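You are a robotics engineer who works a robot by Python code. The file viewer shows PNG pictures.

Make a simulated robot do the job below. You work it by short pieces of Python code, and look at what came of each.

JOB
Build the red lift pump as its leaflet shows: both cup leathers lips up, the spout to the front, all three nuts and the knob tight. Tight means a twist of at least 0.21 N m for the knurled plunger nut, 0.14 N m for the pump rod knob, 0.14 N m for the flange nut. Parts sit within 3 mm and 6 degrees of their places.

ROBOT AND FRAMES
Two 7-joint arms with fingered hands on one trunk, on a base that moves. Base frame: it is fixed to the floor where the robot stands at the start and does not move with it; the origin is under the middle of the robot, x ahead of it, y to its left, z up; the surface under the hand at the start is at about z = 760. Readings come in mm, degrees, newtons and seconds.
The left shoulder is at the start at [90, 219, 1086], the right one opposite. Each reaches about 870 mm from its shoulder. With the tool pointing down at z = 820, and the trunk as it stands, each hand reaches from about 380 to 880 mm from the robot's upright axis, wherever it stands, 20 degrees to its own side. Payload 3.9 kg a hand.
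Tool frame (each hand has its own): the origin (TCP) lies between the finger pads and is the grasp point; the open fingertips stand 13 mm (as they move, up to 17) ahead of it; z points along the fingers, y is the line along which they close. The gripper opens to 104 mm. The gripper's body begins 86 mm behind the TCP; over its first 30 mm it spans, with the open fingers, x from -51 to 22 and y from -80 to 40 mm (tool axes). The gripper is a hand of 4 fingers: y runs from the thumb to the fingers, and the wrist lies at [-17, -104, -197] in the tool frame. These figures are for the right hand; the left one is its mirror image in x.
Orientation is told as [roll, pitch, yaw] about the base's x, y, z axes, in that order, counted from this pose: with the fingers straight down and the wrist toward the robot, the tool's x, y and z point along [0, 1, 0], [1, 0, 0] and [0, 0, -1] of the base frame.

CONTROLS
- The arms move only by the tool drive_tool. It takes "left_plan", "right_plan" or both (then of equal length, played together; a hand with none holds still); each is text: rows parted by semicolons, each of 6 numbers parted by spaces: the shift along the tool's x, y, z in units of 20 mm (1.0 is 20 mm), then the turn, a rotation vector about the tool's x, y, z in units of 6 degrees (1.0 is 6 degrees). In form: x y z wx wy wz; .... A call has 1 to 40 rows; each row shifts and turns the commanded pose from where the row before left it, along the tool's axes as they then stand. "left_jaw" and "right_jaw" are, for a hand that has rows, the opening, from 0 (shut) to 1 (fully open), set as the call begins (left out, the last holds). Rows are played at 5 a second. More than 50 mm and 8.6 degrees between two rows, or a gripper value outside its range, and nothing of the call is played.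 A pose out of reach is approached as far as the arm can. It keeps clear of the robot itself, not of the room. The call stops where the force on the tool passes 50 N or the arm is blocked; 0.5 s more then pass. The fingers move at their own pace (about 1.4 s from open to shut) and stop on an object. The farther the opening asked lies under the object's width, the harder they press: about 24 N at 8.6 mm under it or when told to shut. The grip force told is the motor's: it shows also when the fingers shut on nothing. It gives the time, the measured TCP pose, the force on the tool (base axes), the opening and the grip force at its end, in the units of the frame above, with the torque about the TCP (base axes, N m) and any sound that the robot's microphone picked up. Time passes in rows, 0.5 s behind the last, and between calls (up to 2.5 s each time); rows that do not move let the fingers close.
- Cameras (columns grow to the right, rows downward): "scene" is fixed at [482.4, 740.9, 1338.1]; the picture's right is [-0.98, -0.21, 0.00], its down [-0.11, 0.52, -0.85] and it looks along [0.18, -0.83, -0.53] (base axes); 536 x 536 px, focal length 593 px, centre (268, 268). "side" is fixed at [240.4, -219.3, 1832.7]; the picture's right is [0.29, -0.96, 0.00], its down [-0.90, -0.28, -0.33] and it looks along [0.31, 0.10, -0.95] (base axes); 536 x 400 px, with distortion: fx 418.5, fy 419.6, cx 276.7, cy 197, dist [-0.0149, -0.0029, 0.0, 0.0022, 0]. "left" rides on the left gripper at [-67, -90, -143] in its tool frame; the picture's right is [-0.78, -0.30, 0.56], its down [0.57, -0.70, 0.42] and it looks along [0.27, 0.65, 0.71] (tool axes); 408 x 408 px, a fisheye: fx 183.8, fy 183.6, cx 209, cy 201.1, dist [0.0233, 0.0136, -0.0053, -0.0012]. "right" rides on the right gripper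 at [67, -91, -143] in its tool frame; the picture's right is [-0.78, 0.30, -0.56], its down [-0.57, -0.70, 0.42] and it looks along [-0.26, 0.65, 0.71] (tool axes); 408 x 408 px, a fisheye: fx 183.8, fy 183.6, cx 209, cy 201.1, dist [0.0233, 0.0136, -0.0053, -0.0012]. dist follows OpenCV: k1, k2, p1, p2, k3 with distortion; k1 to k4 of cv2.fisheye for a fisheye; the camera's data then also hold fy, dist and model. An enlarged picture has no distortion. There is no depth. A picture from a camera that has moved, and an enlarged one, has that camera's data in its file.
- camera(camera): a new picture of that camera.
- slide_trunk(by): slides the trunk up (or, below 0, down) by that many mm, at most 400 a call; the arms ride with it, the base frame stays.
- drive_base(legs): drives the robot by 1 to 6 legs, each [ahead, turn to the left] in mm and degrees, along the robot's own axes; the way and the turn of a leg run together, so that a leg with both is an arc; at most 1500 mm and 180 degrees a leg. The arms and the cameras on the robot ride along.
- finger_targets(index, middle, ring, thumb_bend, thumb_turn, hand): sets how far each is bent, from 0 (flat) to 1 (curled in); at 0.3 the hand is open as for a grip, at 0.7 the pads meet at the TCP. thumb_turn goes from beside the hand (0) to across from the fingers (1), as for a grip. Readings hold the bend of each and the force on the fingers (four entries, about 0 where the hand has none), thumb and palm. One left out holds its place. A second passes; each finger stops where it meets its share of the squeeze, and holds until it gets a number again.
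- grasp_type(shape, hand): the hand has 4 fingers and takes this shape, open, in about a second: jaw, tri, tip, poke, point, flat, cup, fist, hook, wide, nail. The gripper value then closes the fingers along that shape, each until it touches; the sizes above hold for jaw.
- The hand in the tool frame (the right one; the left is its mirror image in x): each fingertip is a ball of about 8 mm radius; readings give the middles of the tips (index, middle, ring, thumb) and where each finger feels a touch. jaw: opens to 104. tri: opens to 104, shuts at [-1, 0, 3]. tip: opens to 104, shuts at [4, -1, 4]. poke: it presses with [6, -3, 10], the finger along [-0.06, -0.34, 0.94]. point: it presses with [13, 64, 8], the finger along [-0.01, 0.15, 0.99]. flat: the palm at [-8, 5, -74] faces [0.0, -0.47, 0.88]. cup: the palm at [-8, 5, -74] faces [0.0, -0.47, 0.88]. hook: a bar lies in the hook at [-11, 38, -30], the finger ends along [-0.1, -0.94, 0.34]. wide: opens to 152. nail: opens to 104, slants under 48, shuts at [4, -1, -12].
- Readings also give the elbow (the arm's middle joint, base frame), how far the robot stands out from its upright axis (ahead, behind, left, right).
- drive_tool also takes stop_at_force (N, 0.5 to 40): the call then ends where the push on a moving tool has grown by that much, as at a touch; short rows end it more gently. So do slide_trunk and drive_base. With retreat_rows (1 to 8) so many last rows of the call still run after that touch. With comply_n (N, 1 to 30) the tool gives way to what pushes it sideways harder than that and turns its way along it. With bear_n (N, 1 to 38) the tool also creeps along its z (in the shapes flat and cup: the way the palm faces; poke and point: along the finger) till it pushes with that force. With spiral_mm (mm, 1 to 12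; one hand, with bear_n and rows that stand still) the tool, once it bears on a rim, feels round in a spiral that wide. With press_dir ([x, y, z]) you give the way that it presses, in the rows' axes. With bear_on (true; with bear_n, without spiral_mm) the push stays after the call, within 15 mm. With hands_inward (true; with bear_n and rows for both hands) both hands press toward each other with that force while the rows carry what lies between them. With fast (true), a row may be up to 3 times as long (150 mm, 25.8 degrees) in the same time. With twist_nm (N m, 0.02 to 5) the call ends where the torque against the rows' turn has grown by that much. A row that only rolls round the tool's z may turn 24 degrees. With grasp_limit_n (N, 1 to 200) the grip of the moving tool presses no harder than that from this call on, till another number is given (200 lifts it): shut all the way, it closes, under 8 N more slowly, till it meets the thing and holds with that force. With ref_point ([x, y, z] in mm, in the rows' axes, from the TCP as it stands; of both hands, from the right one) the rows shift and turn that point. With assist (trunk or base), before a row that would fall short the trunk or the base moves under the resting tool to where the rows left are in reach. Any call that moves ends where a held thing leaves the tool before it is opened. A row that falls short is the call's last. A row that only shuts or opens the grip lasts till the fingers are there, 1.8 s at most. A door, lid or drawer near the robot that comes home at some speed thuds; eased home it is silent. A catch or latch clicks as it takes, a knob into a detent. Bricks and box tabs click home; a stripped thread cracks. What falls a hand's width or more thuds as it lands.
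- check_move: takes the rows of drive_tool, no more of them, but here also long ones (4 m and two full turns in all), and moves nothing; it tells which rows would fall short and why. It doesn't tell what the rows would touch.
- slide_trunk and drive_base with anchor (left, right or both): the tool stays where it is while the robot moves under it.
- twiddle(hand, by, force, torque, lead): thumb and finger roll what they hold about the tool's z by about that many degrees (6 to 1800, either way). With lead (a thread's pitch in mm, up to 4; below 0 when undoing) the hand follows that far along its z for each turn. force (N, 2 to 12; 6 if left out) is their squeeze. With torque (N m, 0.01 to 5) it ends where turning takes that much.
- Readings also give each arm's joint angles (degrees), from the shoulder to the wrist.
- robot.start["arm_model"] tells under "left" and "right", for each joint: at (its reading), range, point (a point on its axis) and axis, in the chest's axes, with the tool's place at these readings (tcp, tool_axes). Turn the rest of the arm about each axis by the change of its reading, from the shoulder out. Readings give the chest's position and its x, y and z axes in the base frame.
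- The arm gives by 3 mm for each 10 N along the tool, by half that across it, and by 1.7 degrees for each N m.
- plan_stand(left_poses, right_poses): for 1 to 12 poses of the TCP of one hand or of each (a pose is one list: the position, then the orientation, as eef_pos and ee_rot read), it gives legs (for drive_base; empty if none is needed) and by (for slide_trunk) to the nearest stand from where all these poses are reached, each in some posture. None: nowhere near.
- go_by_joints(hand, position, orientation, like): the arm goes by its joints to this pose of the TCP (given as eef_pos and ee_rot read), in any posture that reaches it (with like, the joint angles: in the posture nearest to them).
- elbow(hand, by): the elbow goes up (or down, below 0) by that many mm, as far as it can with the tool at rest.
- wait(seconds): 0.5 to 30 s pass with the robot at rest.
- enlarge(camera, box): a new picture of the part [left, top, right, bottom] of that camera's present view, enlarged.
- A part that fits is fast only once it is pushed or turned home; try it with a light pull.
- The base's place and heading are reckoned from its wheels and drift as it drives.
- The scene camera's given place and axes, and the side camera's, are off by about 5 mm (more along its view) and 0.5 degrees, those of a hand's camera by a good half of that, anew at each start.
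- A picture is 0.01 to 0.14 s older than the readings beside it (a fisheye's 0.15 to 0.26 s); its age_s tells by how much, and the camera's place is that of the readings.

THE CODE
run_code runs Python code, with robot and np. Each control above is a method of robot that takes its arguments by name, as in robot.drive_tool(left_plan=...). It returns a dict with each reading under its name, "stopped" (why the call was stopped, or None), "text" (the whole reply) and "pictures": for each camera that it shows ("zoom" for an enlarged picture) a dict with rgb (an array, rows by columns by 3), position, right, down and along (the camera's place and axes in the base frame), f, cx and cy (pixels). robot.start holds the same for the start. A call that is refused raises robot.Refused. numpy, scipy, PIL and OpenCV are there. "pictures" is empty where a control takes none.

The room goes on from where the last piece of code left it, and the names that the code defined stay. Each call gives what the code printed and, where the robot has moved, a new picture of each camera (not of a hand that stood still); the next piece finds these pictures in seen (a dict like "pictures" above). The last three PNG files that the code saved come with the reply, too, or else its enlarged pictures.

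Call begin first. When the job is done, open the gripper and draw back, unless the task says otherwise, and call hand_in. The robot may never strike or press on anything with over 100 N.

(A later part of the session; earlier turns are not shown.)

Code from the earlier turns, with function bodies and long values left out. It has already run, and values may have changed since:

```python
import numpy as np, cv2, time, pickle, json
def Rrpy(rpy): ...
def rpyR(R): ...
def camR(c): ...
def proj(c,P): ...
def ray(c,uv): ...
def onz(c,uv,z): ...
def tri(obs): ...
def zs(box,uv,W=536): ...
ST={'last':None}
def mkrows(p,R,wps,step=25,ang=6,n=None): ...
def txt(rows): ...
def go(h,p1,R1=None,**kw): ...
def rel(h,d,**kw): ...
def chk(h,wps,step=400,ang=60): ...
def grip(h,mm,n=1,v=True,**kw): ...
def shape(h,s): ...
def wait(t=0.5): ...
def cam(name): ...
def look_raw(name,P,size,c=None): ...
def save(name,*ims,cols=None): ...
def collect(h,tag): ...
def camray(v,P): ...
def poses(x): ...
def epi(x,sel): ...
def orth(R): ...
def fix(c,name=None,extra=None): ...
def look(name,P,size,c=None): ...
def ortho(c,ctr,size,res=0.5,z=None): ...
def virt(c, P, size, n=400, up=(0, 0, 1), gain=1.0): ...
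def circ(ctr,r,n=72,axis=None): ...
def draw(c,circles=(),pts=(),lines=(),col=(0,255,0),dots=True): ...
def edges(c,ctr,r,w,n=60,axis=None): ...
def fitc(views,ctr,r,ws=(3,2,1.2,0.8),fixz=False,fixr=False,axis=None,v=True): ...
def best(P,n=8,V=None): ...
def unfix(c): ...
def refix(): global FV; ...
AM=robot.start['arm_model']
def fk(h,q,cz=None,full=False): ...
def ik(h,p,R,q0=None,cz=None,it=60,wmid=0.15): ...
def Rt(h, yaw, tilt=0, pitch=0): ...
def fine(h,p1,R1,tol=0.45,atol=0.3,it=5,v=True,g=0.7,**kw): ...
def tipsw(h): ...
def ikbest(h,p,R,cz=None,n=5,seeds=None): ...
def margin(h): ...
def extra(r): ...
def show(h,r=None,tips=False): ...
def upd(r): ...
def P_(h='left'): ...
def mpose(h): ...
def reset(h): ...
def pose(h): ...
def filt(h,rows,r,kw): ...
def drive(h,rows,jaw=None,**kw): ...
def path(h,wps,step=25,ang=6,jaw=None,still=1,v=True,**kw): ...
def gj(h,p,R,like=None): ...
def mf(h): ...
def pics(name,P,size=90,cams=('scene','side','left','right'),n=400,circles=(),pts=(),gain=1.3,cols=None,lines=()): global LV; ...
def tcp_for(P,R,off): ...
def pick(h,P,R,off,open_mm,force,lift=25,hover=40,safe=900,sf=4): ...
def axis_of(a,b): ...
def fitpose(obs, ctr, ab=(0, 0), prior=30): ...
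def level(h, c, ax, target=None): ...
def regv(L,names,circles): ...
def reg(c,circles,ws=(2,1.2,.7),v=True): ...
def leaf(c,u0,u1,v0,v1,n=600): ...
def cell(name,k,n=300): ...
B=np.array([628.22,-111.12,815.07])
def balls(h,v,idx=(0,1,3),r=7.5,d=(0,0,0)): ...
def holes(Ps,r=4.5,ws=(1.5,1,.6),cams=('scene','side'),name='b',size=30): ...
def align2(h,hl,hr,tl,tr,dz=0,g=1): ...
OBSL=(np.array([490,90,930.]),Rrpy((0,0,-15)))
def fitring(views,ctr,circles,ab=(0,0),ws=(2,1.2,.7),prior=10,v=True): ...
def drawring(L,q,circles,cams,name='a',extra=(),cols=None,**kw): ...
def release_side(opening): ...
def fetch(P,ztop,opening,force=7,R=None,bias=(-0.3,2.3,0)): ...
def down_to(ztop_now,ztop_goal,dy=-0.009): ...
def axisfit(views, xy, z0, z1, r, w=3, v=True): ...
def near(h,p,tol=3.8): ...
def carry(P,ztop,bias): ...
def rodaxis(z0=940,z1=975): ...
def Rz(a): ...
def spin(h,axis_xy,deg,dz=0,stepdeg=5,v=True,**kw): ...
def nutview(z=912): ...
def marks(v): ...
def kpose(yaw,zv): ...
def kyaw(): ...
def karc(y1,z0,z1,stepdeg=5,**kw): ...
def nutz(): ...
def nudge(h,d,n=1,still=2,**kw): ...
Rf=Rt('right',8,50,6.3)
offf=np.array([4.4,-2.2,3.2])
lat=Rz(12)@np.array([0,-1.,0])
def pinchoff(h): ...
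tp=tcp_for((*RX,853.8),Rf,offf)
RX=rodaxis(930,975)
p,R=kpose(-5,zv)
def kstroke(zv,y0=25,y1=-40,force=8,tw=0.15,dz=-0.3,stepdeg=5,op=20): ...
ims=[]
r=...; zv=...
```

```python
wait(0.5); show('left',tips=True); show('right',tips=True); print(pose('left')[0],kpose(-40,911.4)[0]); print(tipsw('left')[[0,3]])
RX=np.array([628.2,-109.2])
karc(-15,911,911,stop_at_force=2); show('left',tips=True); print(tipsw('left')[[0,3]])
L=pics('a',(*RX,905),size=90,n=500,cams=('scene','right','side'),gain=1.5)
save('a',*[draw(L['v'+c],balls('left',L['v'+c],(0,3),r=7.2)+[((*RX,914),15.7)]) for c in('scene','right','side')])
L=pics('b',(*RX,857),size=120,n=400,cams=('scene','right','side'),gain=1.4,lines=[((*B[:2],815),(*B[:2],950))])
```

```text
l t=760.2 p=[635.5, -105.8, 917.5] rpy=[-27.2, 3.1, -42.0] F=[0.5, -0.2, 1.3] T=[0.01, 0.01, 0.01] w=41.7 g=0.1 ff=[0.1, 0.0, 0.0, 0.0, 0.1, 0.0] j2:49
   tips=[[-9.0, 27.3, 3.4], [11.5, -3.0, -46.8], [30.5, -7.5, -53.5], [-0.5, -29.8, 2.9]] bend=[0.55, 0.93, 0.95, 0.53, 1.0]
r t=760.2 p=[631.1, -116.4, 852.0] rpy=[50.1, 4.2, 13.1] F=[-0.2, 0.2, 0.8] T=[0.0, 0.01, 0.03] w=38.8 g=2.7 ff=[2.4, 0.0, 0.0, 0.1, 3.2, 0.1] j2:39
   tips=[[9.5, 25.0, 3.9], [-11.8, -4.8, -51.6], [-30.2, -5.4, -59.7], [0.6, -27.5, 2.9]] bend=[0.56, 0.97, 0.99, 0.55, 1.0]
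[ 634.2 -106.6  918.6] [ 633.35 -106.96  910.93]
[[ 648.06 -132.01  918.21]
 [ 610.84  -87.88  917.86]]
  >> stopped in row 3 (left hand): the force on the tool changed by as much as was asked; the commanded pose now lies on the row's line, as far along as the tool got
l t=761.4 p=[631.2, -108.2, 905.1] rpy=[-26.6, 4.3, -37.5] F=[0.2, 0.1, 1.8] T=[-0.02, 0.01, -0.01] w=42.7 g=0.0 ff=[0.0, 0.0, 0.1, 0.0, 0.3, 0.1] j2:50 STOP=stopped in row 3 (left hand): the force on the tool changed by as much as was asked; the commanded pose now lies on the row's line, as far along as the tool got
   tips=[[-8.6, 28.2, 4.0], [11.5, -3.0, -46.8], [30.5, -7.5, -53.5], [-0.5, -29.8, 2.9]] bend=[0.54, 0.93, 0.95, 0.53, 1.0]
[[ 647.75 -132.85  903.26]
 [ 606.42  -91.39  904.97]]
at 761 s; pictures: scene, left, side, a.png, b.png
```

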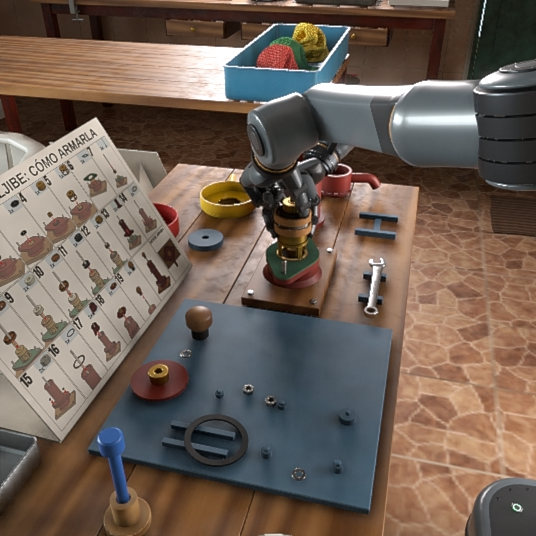

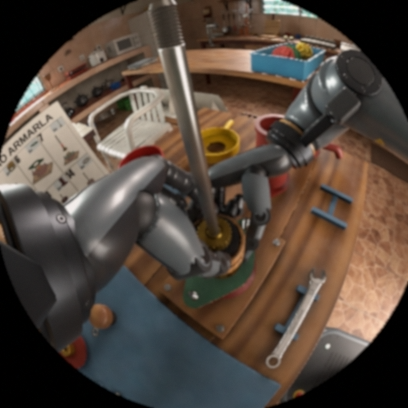

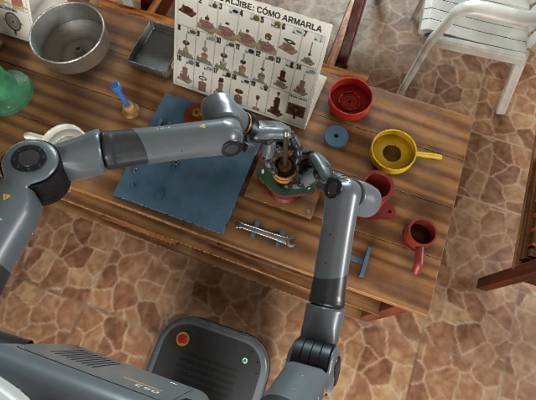

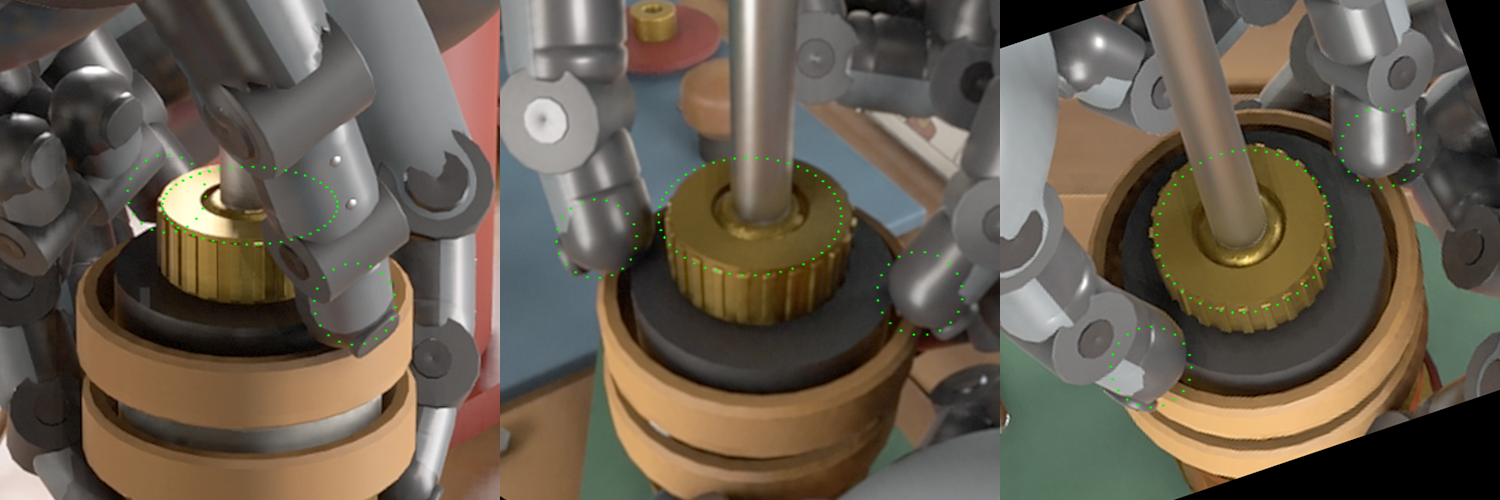

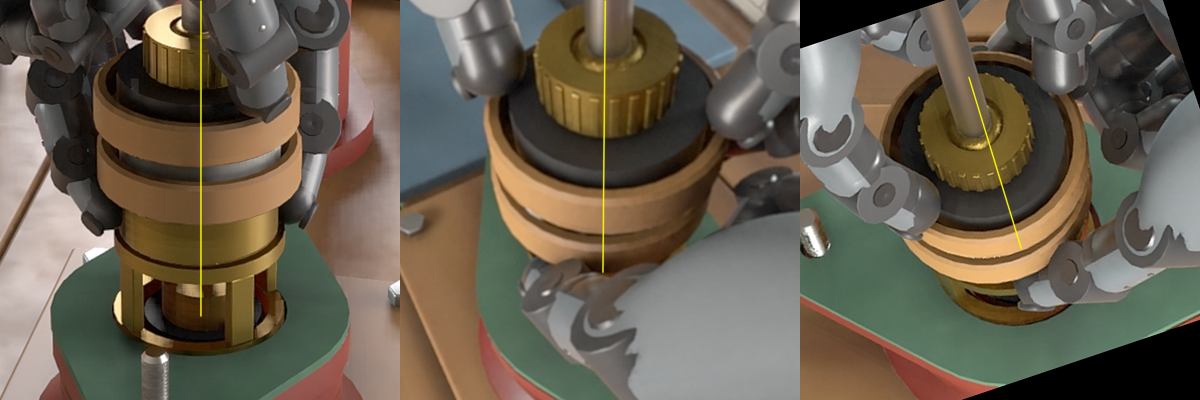

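```python
nudge('left',(0,0,4.5),n=3,still=3); reset('left'); show('left')
AXr=RX+[0.2,0.0]; zv=911.2
karc(20,zv,zv,stepdeg=6); show('left'); print(tipsw('left')[[0,3]])
# right: regrip
nudge('right',(0,0,0),still=2); reset('right')
grip('right',50,n=2,v=False)
tp=tcp_for((*RX,854.5),Rf,offf)
r=go('right',tp-lat*1.0,Rf,step=1,stop_at_force=1.5)
grip('right',28,n=4,grasp_limit_n=16); RX=rodaxis(1000,1040); print(mf('right'),pinchoff('right'))
grip('left',12,n=4,grasp_limit_n=14); print(mf('left'),pinchoff('left'))
def tq(h):
    r=ST['last']; F=np.array(r.get(h+'_mean force') or r[h+'_contact_force']); d=(mpose(h)[0][:2]-RX)/1000
    return round(float(r[h+'_torque'][2]+d[0]*F[1]-d[1]*F[0]),3)
def tighten(goal,steps=12,step=4):
    for i in range(steps):
        r=spin('left',AXr,-step,dz=-0.02,v=False,still=2)
        t=tq('left'); print(f"yaw={kyaw():.0f} T={t} TR={tq('right')} F={mf('left')} z={r['left_eef_pos'][2]} wL={r['left_gripper_width']} {r['left_finger forces'][0::4]} wR={r['right_gripper_width']} {r['right_finger forces'][0::4]} FR={r['right_contact_force']}")
        if r['stopped'] or t>=goal or np.linalg.norm(mf('left'))>6 or np.linalg.norm(r['right_contact_force'])>6 or r['left_finger forces'][0]<4: break
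tighten(0.30,steps=6)
L=pics('a',(*RX,890),size=110,n=450,cams=('scene','right','side'),gain=1.5)
```

```text
l t=763.1 p=[632.8, -108.1, 909.0] rpy=[-26.6, 4.3, -37.5] F=[0.2, 0.2, -0.5] T=[0.0, -0.03, 0.0] w=42.1 g=0.0 ff=[0.0, 0.0, 0.0, 0.0, 0.0, 0.0] j2:50
l t=765.8 p=[627.7, -102.6, 909.7] rpy=[-27.1, 3.8, 17.9] F=[-0.2, 0.7, -0.3] T=[-0.01, 0.04, 0.0] w=42.1 g=0.0 ff=[0.0, 0.0, 0.0, 0.0, 0.0, 0.0] j7:49
[[ 657.56 -103.39  908.63]
 [ 599.97 -113.99  909.74]]
  >> stopped in row 6 (right hand): the force on the tool changed by as much as was asked; the commanded pose now lies on the row's line, as far along as the tool got
r t=769.7 p=[631.5, -114.4, 853.4] rpy=[50.1, 4.1, 13.0] F=[-0.1, -1.2, -0.7] T=[0.03, 0.0, 0.0] w=49.6 g=0.1 ff=[0.0, 0.4, 0.0, 0.0, 0.6, 0.1] j2:39 STOP=stopped in row 6 (right hand): the force on the tool changed by as much as was asked; the commanded pose now lies on the row's line, as far along as the tool got
r t=771.3 p=[631.0, -114.2, 853.2] rpy=[50.2, 4.4, 13.0] F=[-1.2, -0.3, -0.1] T=[-0.04, 0.12, 0.02] w=41.6 g=16.1 ff=[13.6, 0.0, 0.0, 0.0, 15.3, 0.0] j2:39
   tips=[[8.4, 26.0, 3.6], [-11.1, -2.6, -55.6], [-30.3, -5.9, -63.2], [-1.7, -31.4, 2.9]] bend=[0.56, 1.0, 1.0, 0.54, 1.0]
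axis [ 628.09 -108.82] [ 0.05 -0.4 ]
[-1.17, -0.47, -0.1] (-1.5, array([855.7, 852.5]))
l t=773.2 p=[627.6, -103.9, 912.4] rpy=[-27.1, 3.8, 17.9] F=[0.8, 1.2, 3.0] T=[-0.02, 0.05, 0.05] w=20.2 g=14.3 ff=[13.0, 0.1, 0.1, 0.0, 11.8, 0.0] j7:49
   tips=[[-8.3, 15.1, 4.5], [10.8, -2.8, -55.5], [28.8, -6.4, -62.9], [0.8, -17.9, 1.8]] bend=[0.65, 1.0, 1.0, 0.62, 1.0]
[0.47, 0.38, 2.46] (0.8, array([908.9, 909.3]))
yaw=16 T=0.016 TR=-0.014 F=[0.66, 1.03, 4.8] z=912.9 wL=19.8 [13.1, 12.7] wR=36.3 [14.2, 16.0] FR=[0.4, -2.3, -0.3]
yaw=12 T=-0.071 TR=0.097 F=[0.16, 1.79, 9.89] z=920.6 wL=18.1 [11.8, 10.9] wR=36.5 [13.4, 17.2] FR=[-1.3, -7.2, 0.7]
at 775 s; pictures: scene, left, side, a.png
```

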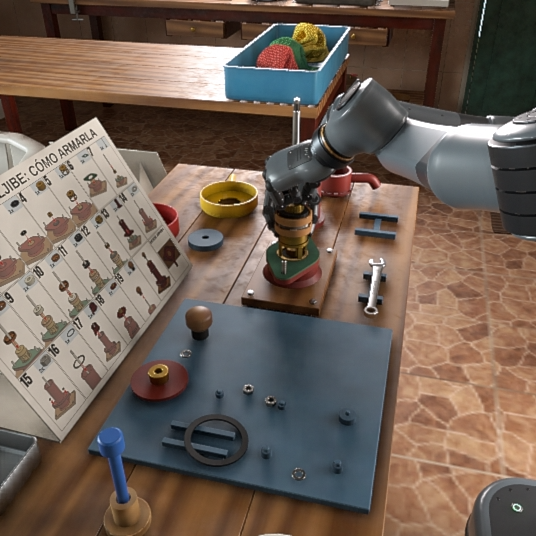

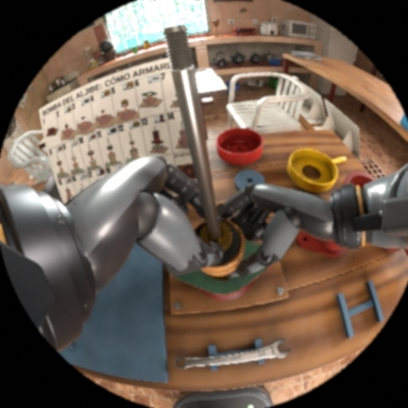

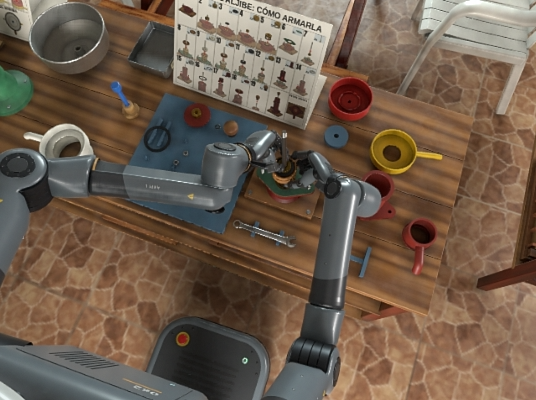

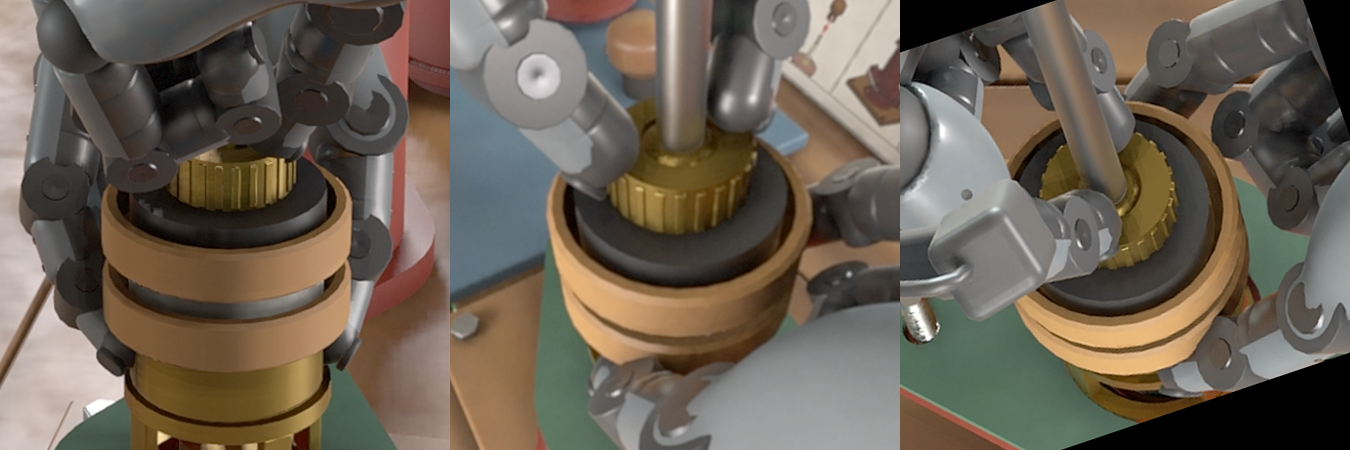

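```python
show('left',tips=True); show('right',tips=True)
grip('right',52,n=3); 
nudge('left',(0,0,3),n=1,still=3,jaw=44/104); reset('left'); show('left')
nudge('right',(0.5,-3,0),n=2,still=3); reset('right'); show('right')
RX=rodaxis(1000,1040)
L=pics('a',(*RX,875),size=130,n=500,cams=('scene','right','side'),gain=1.5,lines=[((*B[:2],815),(*B[:2],950))])
```

```text
l t=775.1 p=[628.5, -99.9, 920.6] rpy=[-27.5, 3.2, 9.9] F=[1.0, 2.8, 11.7] T=[-0.01, 0.22, -0.07] w=18.1 g=13.6 ff=[11.8, 0.1, 0.1, 0.1, 10.9, 0.0] j4:53
   tips=[[-8.2, 11.2, 2.6], [10.5, -1.4, -56.8], [30.1, -4.7, -63.9], [0.2, -14.0, 0.8]] bend=[0.69, 1.0, 1.0, 0.62, 1.0]
r t=775.1 p=[631.2, -117.0, 853.5] rpy=[50.0, 4.2, 12.9] F=[-1.3, -7.2, 0.7] T=[0.02, 0.07, 0.11] w=36.5 g=16.1 ff=[13.4, 0.0, 0.1, 0.1, 17.2, 0.0] j2:39
   tips=[[8.9, 24.8, 3.9], [-11.5, -2.3, -57.1], [-30.2, -4.9, -63.6], [0.3, -27.4, 2.8]] bend=[0.58, 1.0, 1.0, 0.56, 1.0]
r t=778.0 p=[631.8, -118.0, 852.8] rpy=[49.7, 4.3, 12.9] F=[0.1, -0.7, 0.2] T=[0.0, 0.02, 0.02] w=52.1 g=0.0 ff=[0.1, 0.0, 0.0, 0.1, 0.0, 0.0] j2:39
   tips=[[10.1, 32.5, 3.9], [-11.0, -2.7, -45.6], [-30.0, -7.1, -54.3], [-0.2, -35.8, 2.3]] bend=[0.51, 0.93, 0.95, 0.5, 1.0]
l t=779.3 p=[627.8, -104.3, 913.3] rpy=[-27.4, 3.7, 10.0] F=[0.5, 0.5, 0.5] T=[-0.01, -0.03, -0.03] w=45.3 g=0.1 ff=[0.0, 0.0, 0.0, 0.0, 0.1, 0.1] j4:53
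r t=781.3 p=[631.5, -116.1, 852.7] rpy=[49.9, 4.3, 12.8] F=[-1.0, -0.5, -0.6] T=[0.02, -0.03, 0.01] w=52.6 g=0.0 ff=[0.0, 0.0, 0.0, 0.1, 1.3, 0.0] j2:39
axis [ 627.93 -111.52] [0.6  2.55]
at 781 s; pictures: scene, right, left, side, a.png
```

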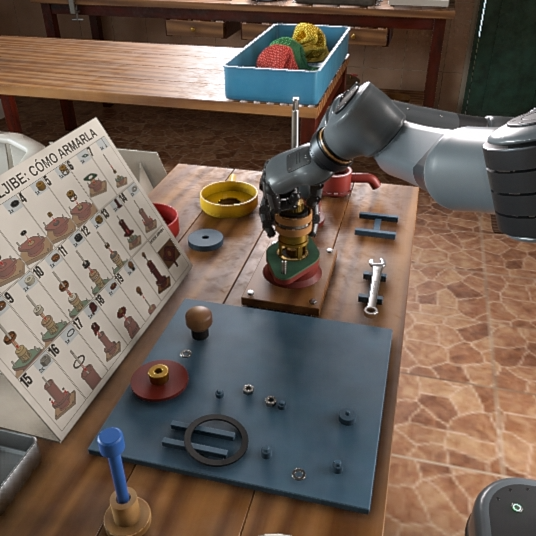

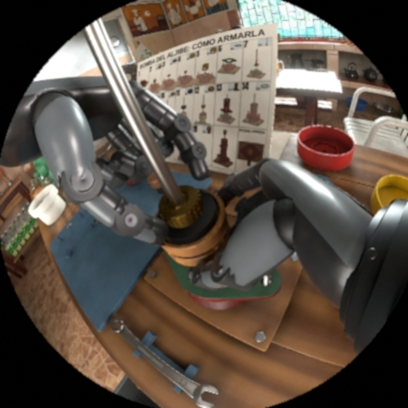

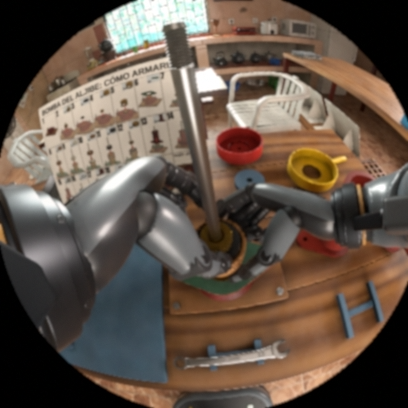

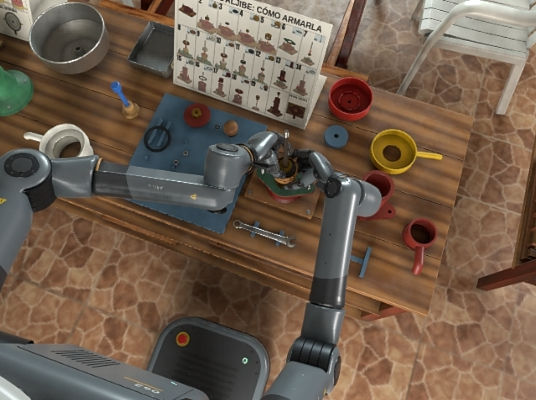

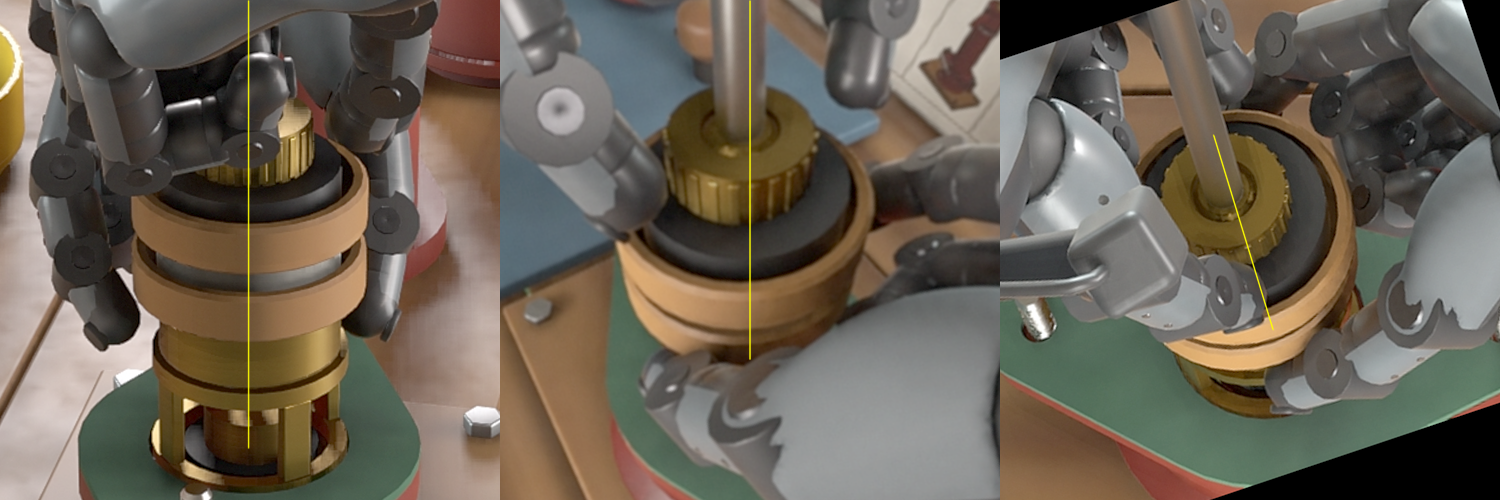

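```python
def Rp(h,yaw,tilt,w):
    # tip pinch with both tips level; yaw = direction thumb->index
    s=1 if h=='right' else -1
    d=np.array([s*9.2,w+16,1.5]); d/=np.linalg.norm(d)
    u=np.array([s*np.sin(np.radians(tilt)),0,-np.cos(np.radians(tilt))]); u-=d*(u@d); u/=np.linalg.norm(u)
    A=np.array([d,np.cross(u,d),u]); return Rz(yaw)@A
grip('left',50,n=2,v=False)
p,R=pose('left'); path('left',[(p+Rz(10)@[0,10,14],R),(p+Rz(10)@[0,70,40],R),((640,60,980),Rp('left',-10,65,26))],step=12,v=True)
grip('right',66,n=2,v=False)
p,R=pose('right'); path('right',[(p+lat*25+[0,0,8],R),(p+lat*60+[0,0,50],R)],step=8)
RX=rodaxis(1000,1040)
for yaw in(-45,-55,-65):
    R=Rp('right',yaw,65,42); o=ik('right',(*RX,856),R,wmid=0.03); print('R',yaw,rpyR(R),o[0].round(),round(o[1],1),round(o[2]),o[3].round(),fk('right',o[0],full=True)[2][5].round())
for yaw in(10,-10,-30,-50):
    R=Rp('left',yaw,65,26); o=ik('left',(*RX,909),R,wmid=0.03); print('L',yaw,rpyR(R),o[0].round(),round(o[1],1),round(o[2]),o[3].round(),fk('left',o[0],full=True)[2][5].round())
```

```text
l t=786.4 p=[642.1, 59.3, 980.6] rpy=[-63.4, 10.3, -2.9] F=[0.4, -0.3, -1.0] T=[-0.03, -0.04, 0.01] w=49.5 g=0.0 ff=[0.0, 0.0, 0.0, 0.0, 0.0, 0.0] j4:46
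r t=790.0 p=[644.6, -176.1, 902.9] rpy=[49.9, 4.3, 12.8] F=[-0.4, -0.8, 0.4] T=[0.03, 0.03, 0.02] w=63.0 g=0.1 ff=[0.0, 0.0, 0.1, 0.0, 0.0, 0.0] j6:41
axis [ 627.53 -110.02] [ 0.15 -1.55]
R -45 [ 64.32   7.51 -50.21] [ -4. -13. -11.  94. -26. -28.  94.] 0.0 10 [  80. -154.  943.] [ 425. -155.  939.]
R -55 [ 64.32   7.51 -60.21] [ -4. -12. -14.  89. -52. -30. 125.] 0.0 11 [  79. -156.  942.] [ 421. -120.  939.]
R -65 [ 64.32   7.51 -70.21] [ -3. -12. -17.  85. -67. -39. 144.] 0.0 11 [  87. -155.  943.] [422. -84. 939.]
L 10 [-63.71  10.24  17.24] [ 107.   16. -132.   89.  162.   38.   53.] 62.3 2 [ 373.  167. 1302.] [ 496.   36. 1002.]
L -10 [-63.71  10.24  -2.76] [  90.   32. -115.   85.  134.   16.   54.] 0.0 30 [ 378.  264. 1244.] [547.  78. 998.]
L -30 [-63.71  10.24 -22.76] [ 54.  26. -56.  67. 109. -37.  23.] 0.0 49 [ 333.  284. 1091.] [616.  94. 998.]
L -50 [-63.71  10.24 -42.76] [ 74.  -1. -17.   6.  93. -74. -16.] 17.4 4 [ 360.  138. 1166.] [ 669.   87. 1002.]
at 790 s; pictures: scene, right, left, side, 1449_zoom.png, 1451_zoom.png
```

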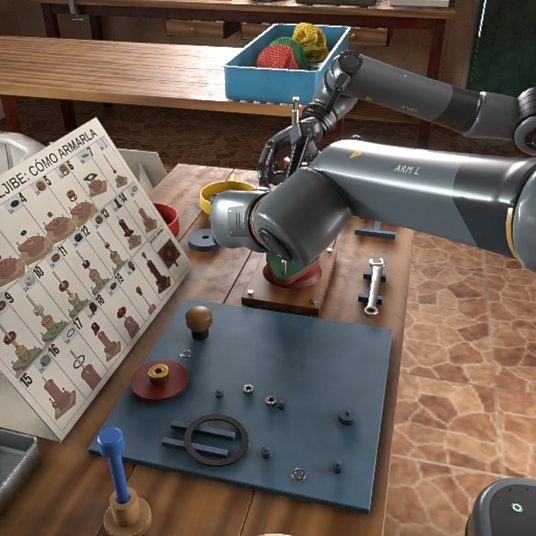

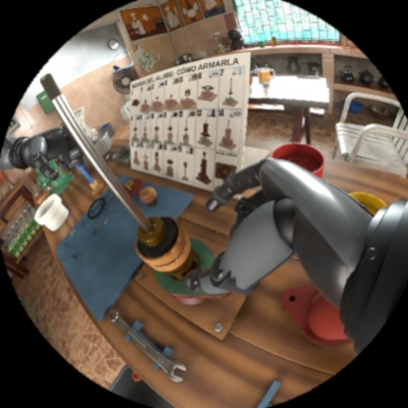

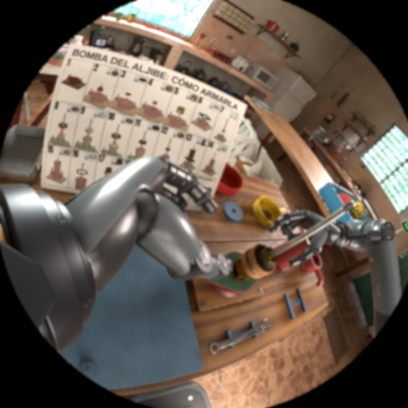

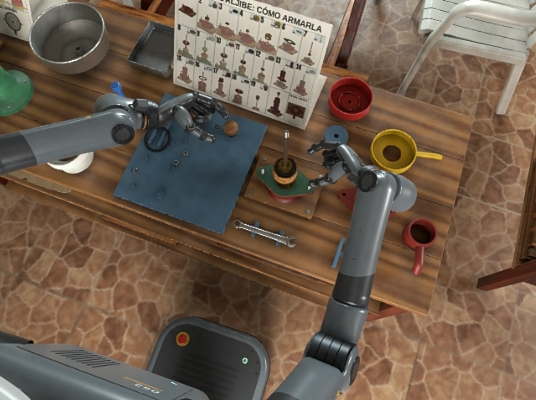

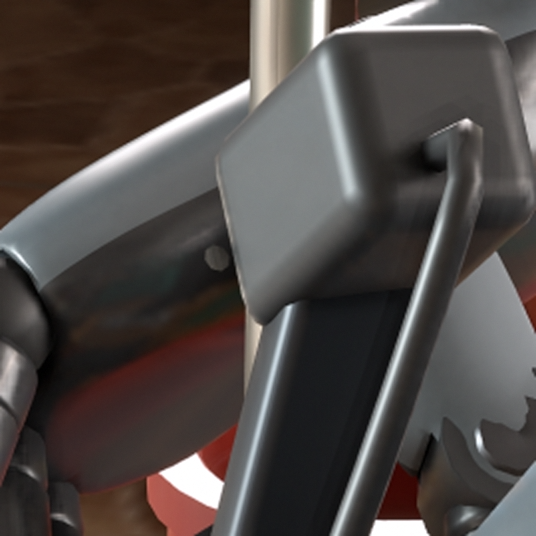

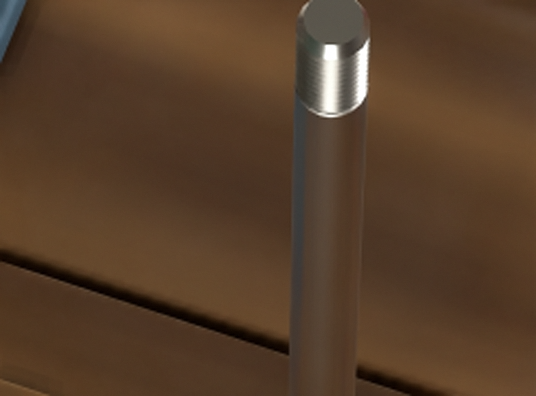

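```python
show('left',tips=True); show('right',tips=True)
r=upd(robot.elbow(hand='left',by=-120)); reset('left'); show('left')
print(ST['last']['left_joint angles'], ST['last'].get('left_elbow'))
print(AM['left']['range'],AM['right']['range'])
save('a',cam('scene')['rgb'],cam('side')['rgb'])
```

```text
l t=790.0 p=[642.1, 58.9, 980.4] rpy=[-63.4, 10.4, -2.9] F=[-0.5, -0.3, 0.2] T=[0.02, -0.03, -0.01] w=49.5 g=0.0 ff=[0.0, 0.0, 0.0, 0.1, 0.1, 0.1] j4:46
   tips=[[-9.4, 30.9, 4.2], [11.5, -2.8, -45.9], [29.4, -7.0, -54.4], [-0.5, -34.2, 2.6]] bend=[0.51, 0.93, 0.95, 0.51, 1.0]
r t=790.0 p=[644.6, -176.1, 902.9] rpy=[49.9, 4.3, 12.8] F=[-0.4, -0.8, 0.4] T=[0.03, 0.03, 0.02] w=63.0 g=0.1 ff=[0.0, 0.0, 0.1, 0.0, 0.0, 0.0] j6:41
   tips=[[10.2, 38.9, 3.9], [-11.0, -2.7, -45.6], [-30.0, -7.1, -54.3], [-0.2, -42.4, 3.4]] bend=[0.45, 0.93, 0.95, 0.46, 0.99]
l t=791.4 p=[642.2, 59.1, 980.1] rpy=[-63.4, 10.4, -2.7] F=[-0.6, -0.7, -0.2] T=[0.01, -0.01, -0.03] w=49.5 g=0.1 ff=[0.0, 0.0, 0.0, 0.1, 0.0, 0.0] j4:46
[34.3, 48.0, -37.3, 97.9, 82.7, -36.7, 54.9] [246.9, 406.2, 1077.0]
[[-66.0, 170.0], [-23.0, 147.0], [-147.0, 147.0], [2.0, 144.0], [-164.0, 164.0], [-115.0, 115.0], [-172.0, 172.0]] [[-66.0, 170.0], [-23.0, 147.0], [-147.0, 147.0], [2.0, 144.0], [-164.0, 164.0], [-115.0, 115.0], [-172.0, 172.0]]
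at 791 s; pictures: scene, side, a.png
```

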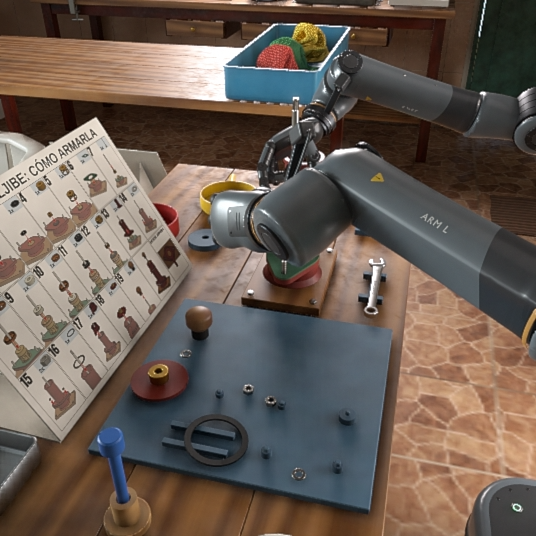

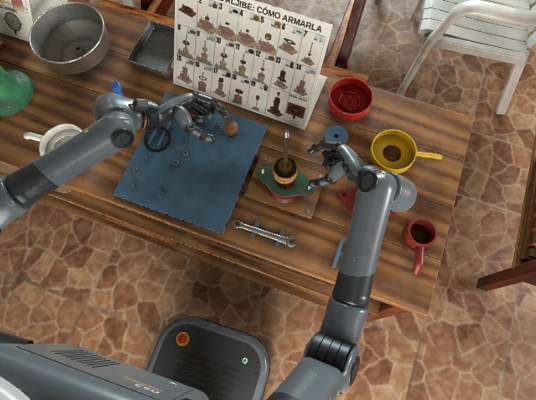

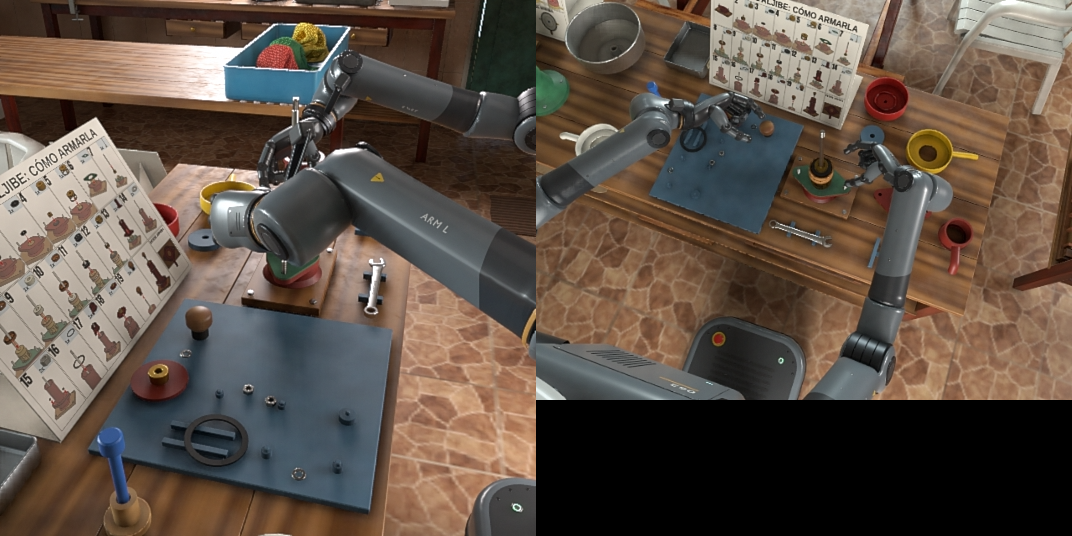

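```python
print(OBSL if 'OBSL' in globals() else None)
p,R=pose('left')
path('left',[((560,230,930),R)],step=25)
print(ST['last'].get('left_elbow'))
Rf=Rp('right',-55,65,48); offf=np.array([4.4,-2.2,3.2])
zf=Rf[:,2].copy(); zf[2]=0; zf/=np.linalg.norm(zf); print(zf,rpyR(Rf))
FT=tcp_for((*RX,855),Rf,offf)
p,R=pose('right')
print(chk('right',[(p+[0,-15,50],R),(FT-zf*80+[0,0,70],Rf),(FT-zf*50+[0,0,10],Rf),(FT+zf*4,Rf)]))
print(rodaxis(940,975),rodaxis(1020,1060))
```

```text
(array([490.,  90., 930.]), array([[ 0.26,  0.97,  0.  ],
       [ 0.97, -0.26,  0.  ],
       [ 0.  ,  0.  , -1.  ]]))
l t=793.6 p=[558.5, 231.5, 930.4] rpy=[-63.4, 10.4, -3.0] F=[-0.1, -0.5, -0.8] T=[-0.01, 0.0, -0.02] w=49.5 g=0.0 ff=[0.0, 0.0, 0.0, 0.0, 0.0, 0.0] j4:44
[135.3, 468.4, 1082.5]
[0.83 0.55 0.  ] [ 64.44   6.82 -59.72]
every row is in reach
right fingertips at the last pose, as now bent (base frame): [[655.0, -142.0, 855.0], [587.0, -134.0, 862.0], [571.0, -137.0, 849.0], [609.0, -75.0, 856.0]]
axis [ 627.58 -109.74] [-0.1  -0.25]
axis [ 627.54 -110.07] [-0.    0.05]
[ 627.58 -109.74] [ 627.54 -110.07]
at 794 s; pictures: scene, left, side, 1462_zoom.png, 1464_zoom.png, 1466_zoom.png
```

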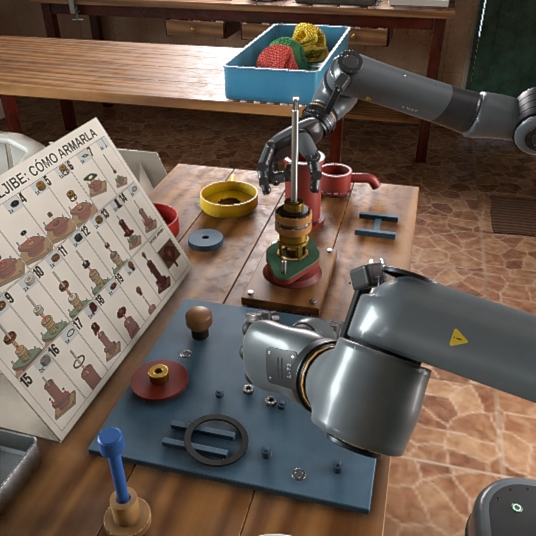

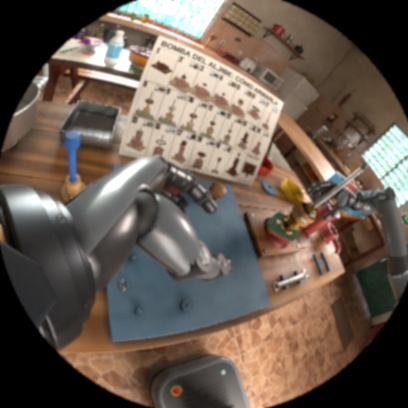

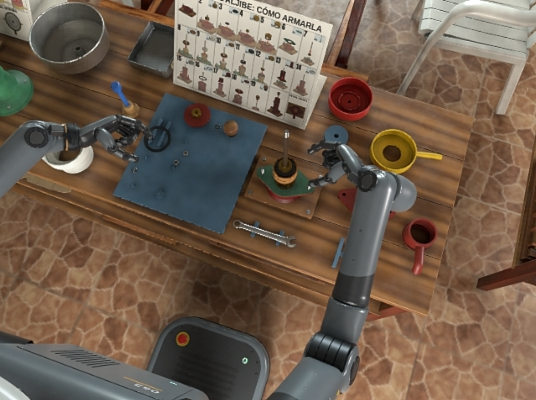

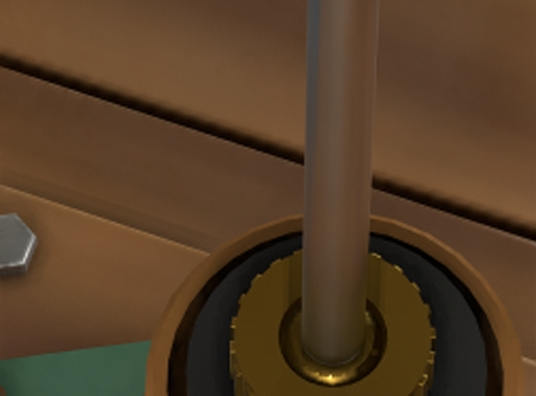

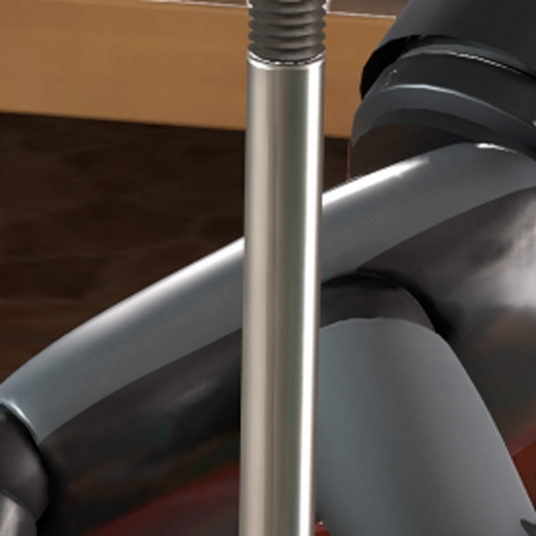

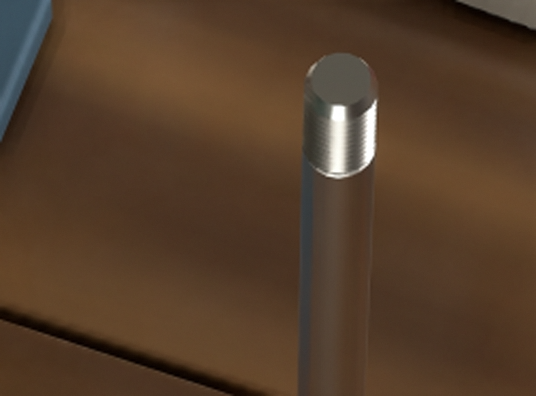

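```python
RX=np.array([627.6,-109.75])
FT=tcp_for((*RX,855),Rf,offf)
p,R=pose('right')
path('right',[(p+[0,-15,50],R),(FT-zf*80+[0,0,70],Rf),(FT-zf*60+[0,0,15],Rf)],step=15,stop_at_force=5)
grip('right',66)
show('right',tips=True); print(tipsw('right'), ST['last']['right_joint angles'], ST['last']['right_elbow'])
V=pics('a',(*RX,865),160,cams=('scene','side','right'))
```

```text
r t=803.3 p=[575.4, -146.9, 866.4] rpy=[64.8, 6.8, -59.4] F=[-1.2, 0.2, 0.0] T=[0.03, -0.01, 0.02] w=63.0 g=0.0 ff=[0.0, 0.1, 0.1, 0.0, 0.1, 0.2] j7:32
r t=803.5 p=[575.6, -147.0, 866.5] rpy=[64.8, 6.8, -59.4] F=[0.1, -0.4, 0.4] T=[-0.03, -0.01, -0.02] w=63.0 g=0.0 ff=[0.0, 0.0, 0.0, 0.0, 0.1, 0.0] j7:32
   tips=[[9.9, 40.7, 4.7], [-11.0, -2.7, -45.6], [-30.0, -7.1, -54.3], [-0.2, -42.4, 3.4]] bend=[0.45, 0.93, 0.95, 0.46, 0.99]
r t=803.5 p=[575.6, -147.0, 866.5] rpy=[64.8, 6.8, -59.4] F=[0.1, -0.4, 0.4] T=[-0.03, -0.01, -0.02] w=63.0 g=0.0 ff=[0.0, 0.0, 0.0, 0.0, 0.1, 0.0] j7:32
   tips=[[9.9, 40.7, 4.7], [-11.0, -2.7, -45.6], [-30.0, -7.1, -54.3], [-0.2, -42.4, 3.4]] bend=[0.45, 0.93, 0.95, 0.46, 0.99]
[[ 603.16 -178.16  868.8 ]
 [ 534.59 -168.84  876.6 ]
 [ 517.77 -171.81  863.78]
 [ 556.1  -108.93  870.14]] [-10.1, 12.5, -27.3, 102.7, -45.4, -39.0, 139.6] [40.1, -270.4, 938.0]
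at 804 s; pictures: scene, right, side, a.png
```

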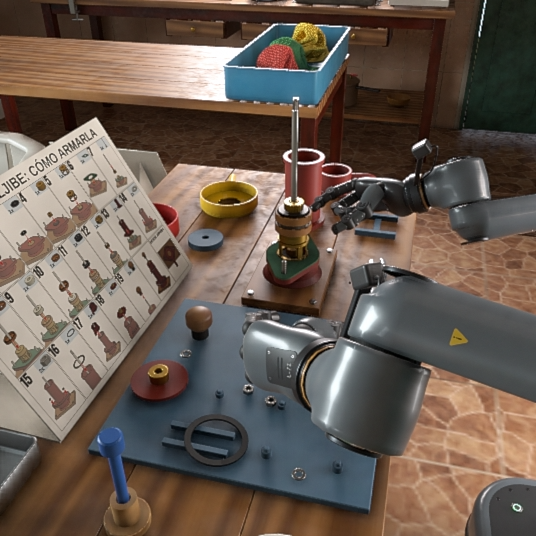

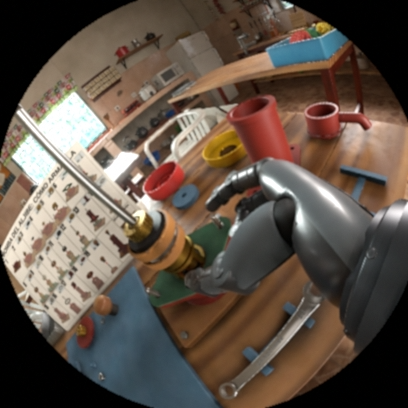

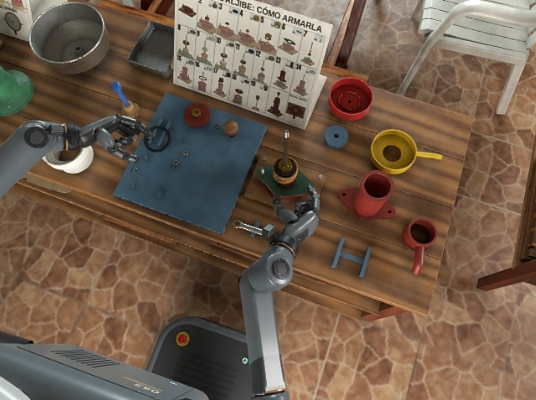

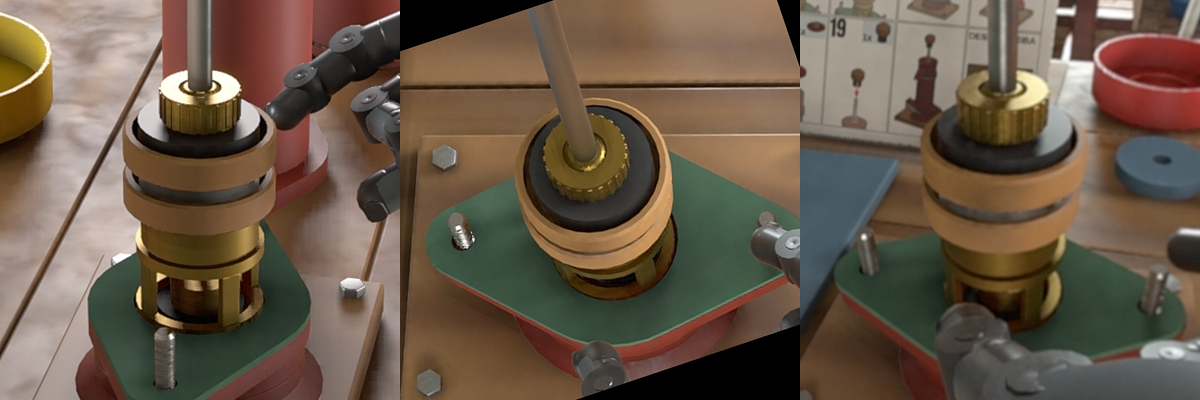

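```python
grip('right',68,v=False)
FT=tcp_for((*RX,856),Rf,offf)
path('right',[(FT-zf*30+[0,0,2],Rf),(FT+zf*3,Rf)],step=6,stop_at_force=2)
show('right',tips=True); print(tipsw('right'), pinchoff('right'), ST['last']['right_joint angles'])
V=pics('a',(*RX,860),120,cams=('scene','side','right'))
```

```text
r t=807.2 p=[626.3, -112.6, 853.1] rpy=[64.4, 6.9, -59.7] F=[-0.2, -0.1, -0.2] T=[0.02, -0.03, 0.01] w=66.8 g=0.0 ff=[0.1, 0.1, 0.1, 0.0, 0.0, 0.1] j7:26
r t=807.2 p=[626.3, -112.6, 853.1] rpy=[64.4, 6.9, -59.7] F=[-0.2, -0.1, -0.2] T=[0.02, -0.03, 0.01] w=66.8 g=0.0 ff=[0.1, 0.1, 0.1, 0.0, 0.0, 0.1] j7:26
   tips=[[9.9, 40.7, 4.7], [-11.0, -2.7, -45.6], [-30.0, -7.1, -54.3], [-0.5, -42.4, 2.5]] bend=[0.45, 0.93, 0.95, 0.43, 0.99]
[[ 654.81 -143.63  855.13]
 [ 586.28 -134.16  863.16]
 [ 569.41 -137.1   850.4 ]
 [ 607.09  -74.79  856.68]] (3.1, array([855.1, 856.7])) [1.7, 10.6, -30.2, 89.8, -47.0, -41.5, 146.4]
at 807 s; pictures: scene, right, side, a.png
```

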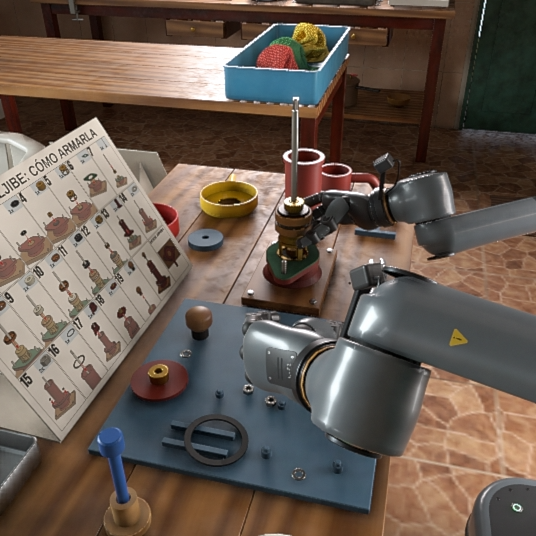

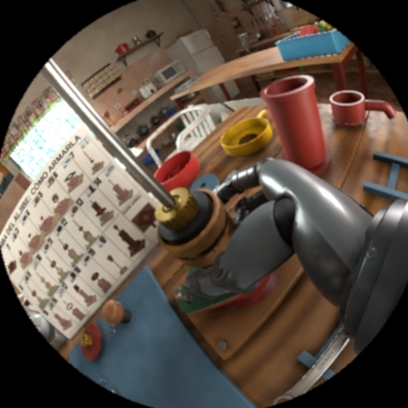

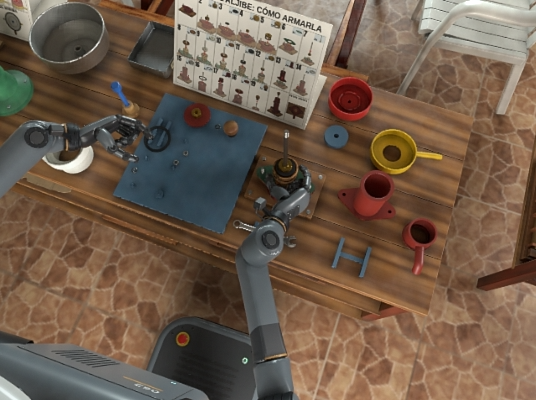

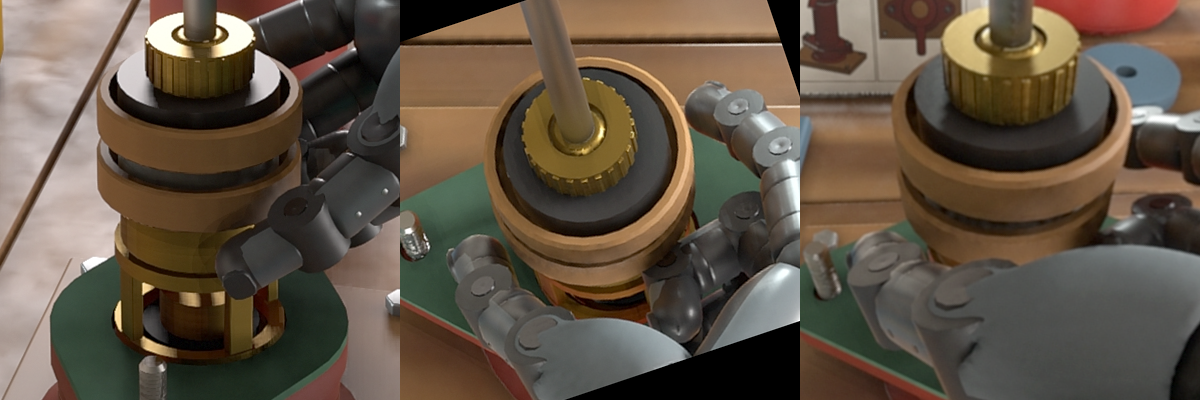

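```python
r=grip('right',54,n=2,grasp_limit_n=8); print(pinchoff('right'), tipsw('right')[[0,3]], np.linalg.norm(tipsw('right')[[0,3],:2]-RX,axis=1))
V=pics('a',(*RX,860),120,cams=('scene','side','right'))
```

```text
r t=808.7 p=[626.1, -112.5, 853.1] rpy=[64.4, 6.9, -59.7] F=[0.2, 0.1, -0.4] T=[-0.03, -0.02, -0.02] w=54.4 g=0.1 ff=[0.1, 0.2, 0.1, 0.0, 0.2, 0.0] j7:26
   tips=[[9.4, 34.4, 4.2], [-11.0, -2.7, -45.6], [-30.0, -7.1, -54.3], [0.6, -36.5, 2.7]] bend=[0.49, 0.93, 0.95, 0.5, 1.0]
(3.1, array([855.6, 856.9])) [[ 651.06 -138.55  855.65]
 [ 610.67  -79.61  856.88]] [37.14 34.57]
at 809 s; pictures: scene, right, side, a.png
```

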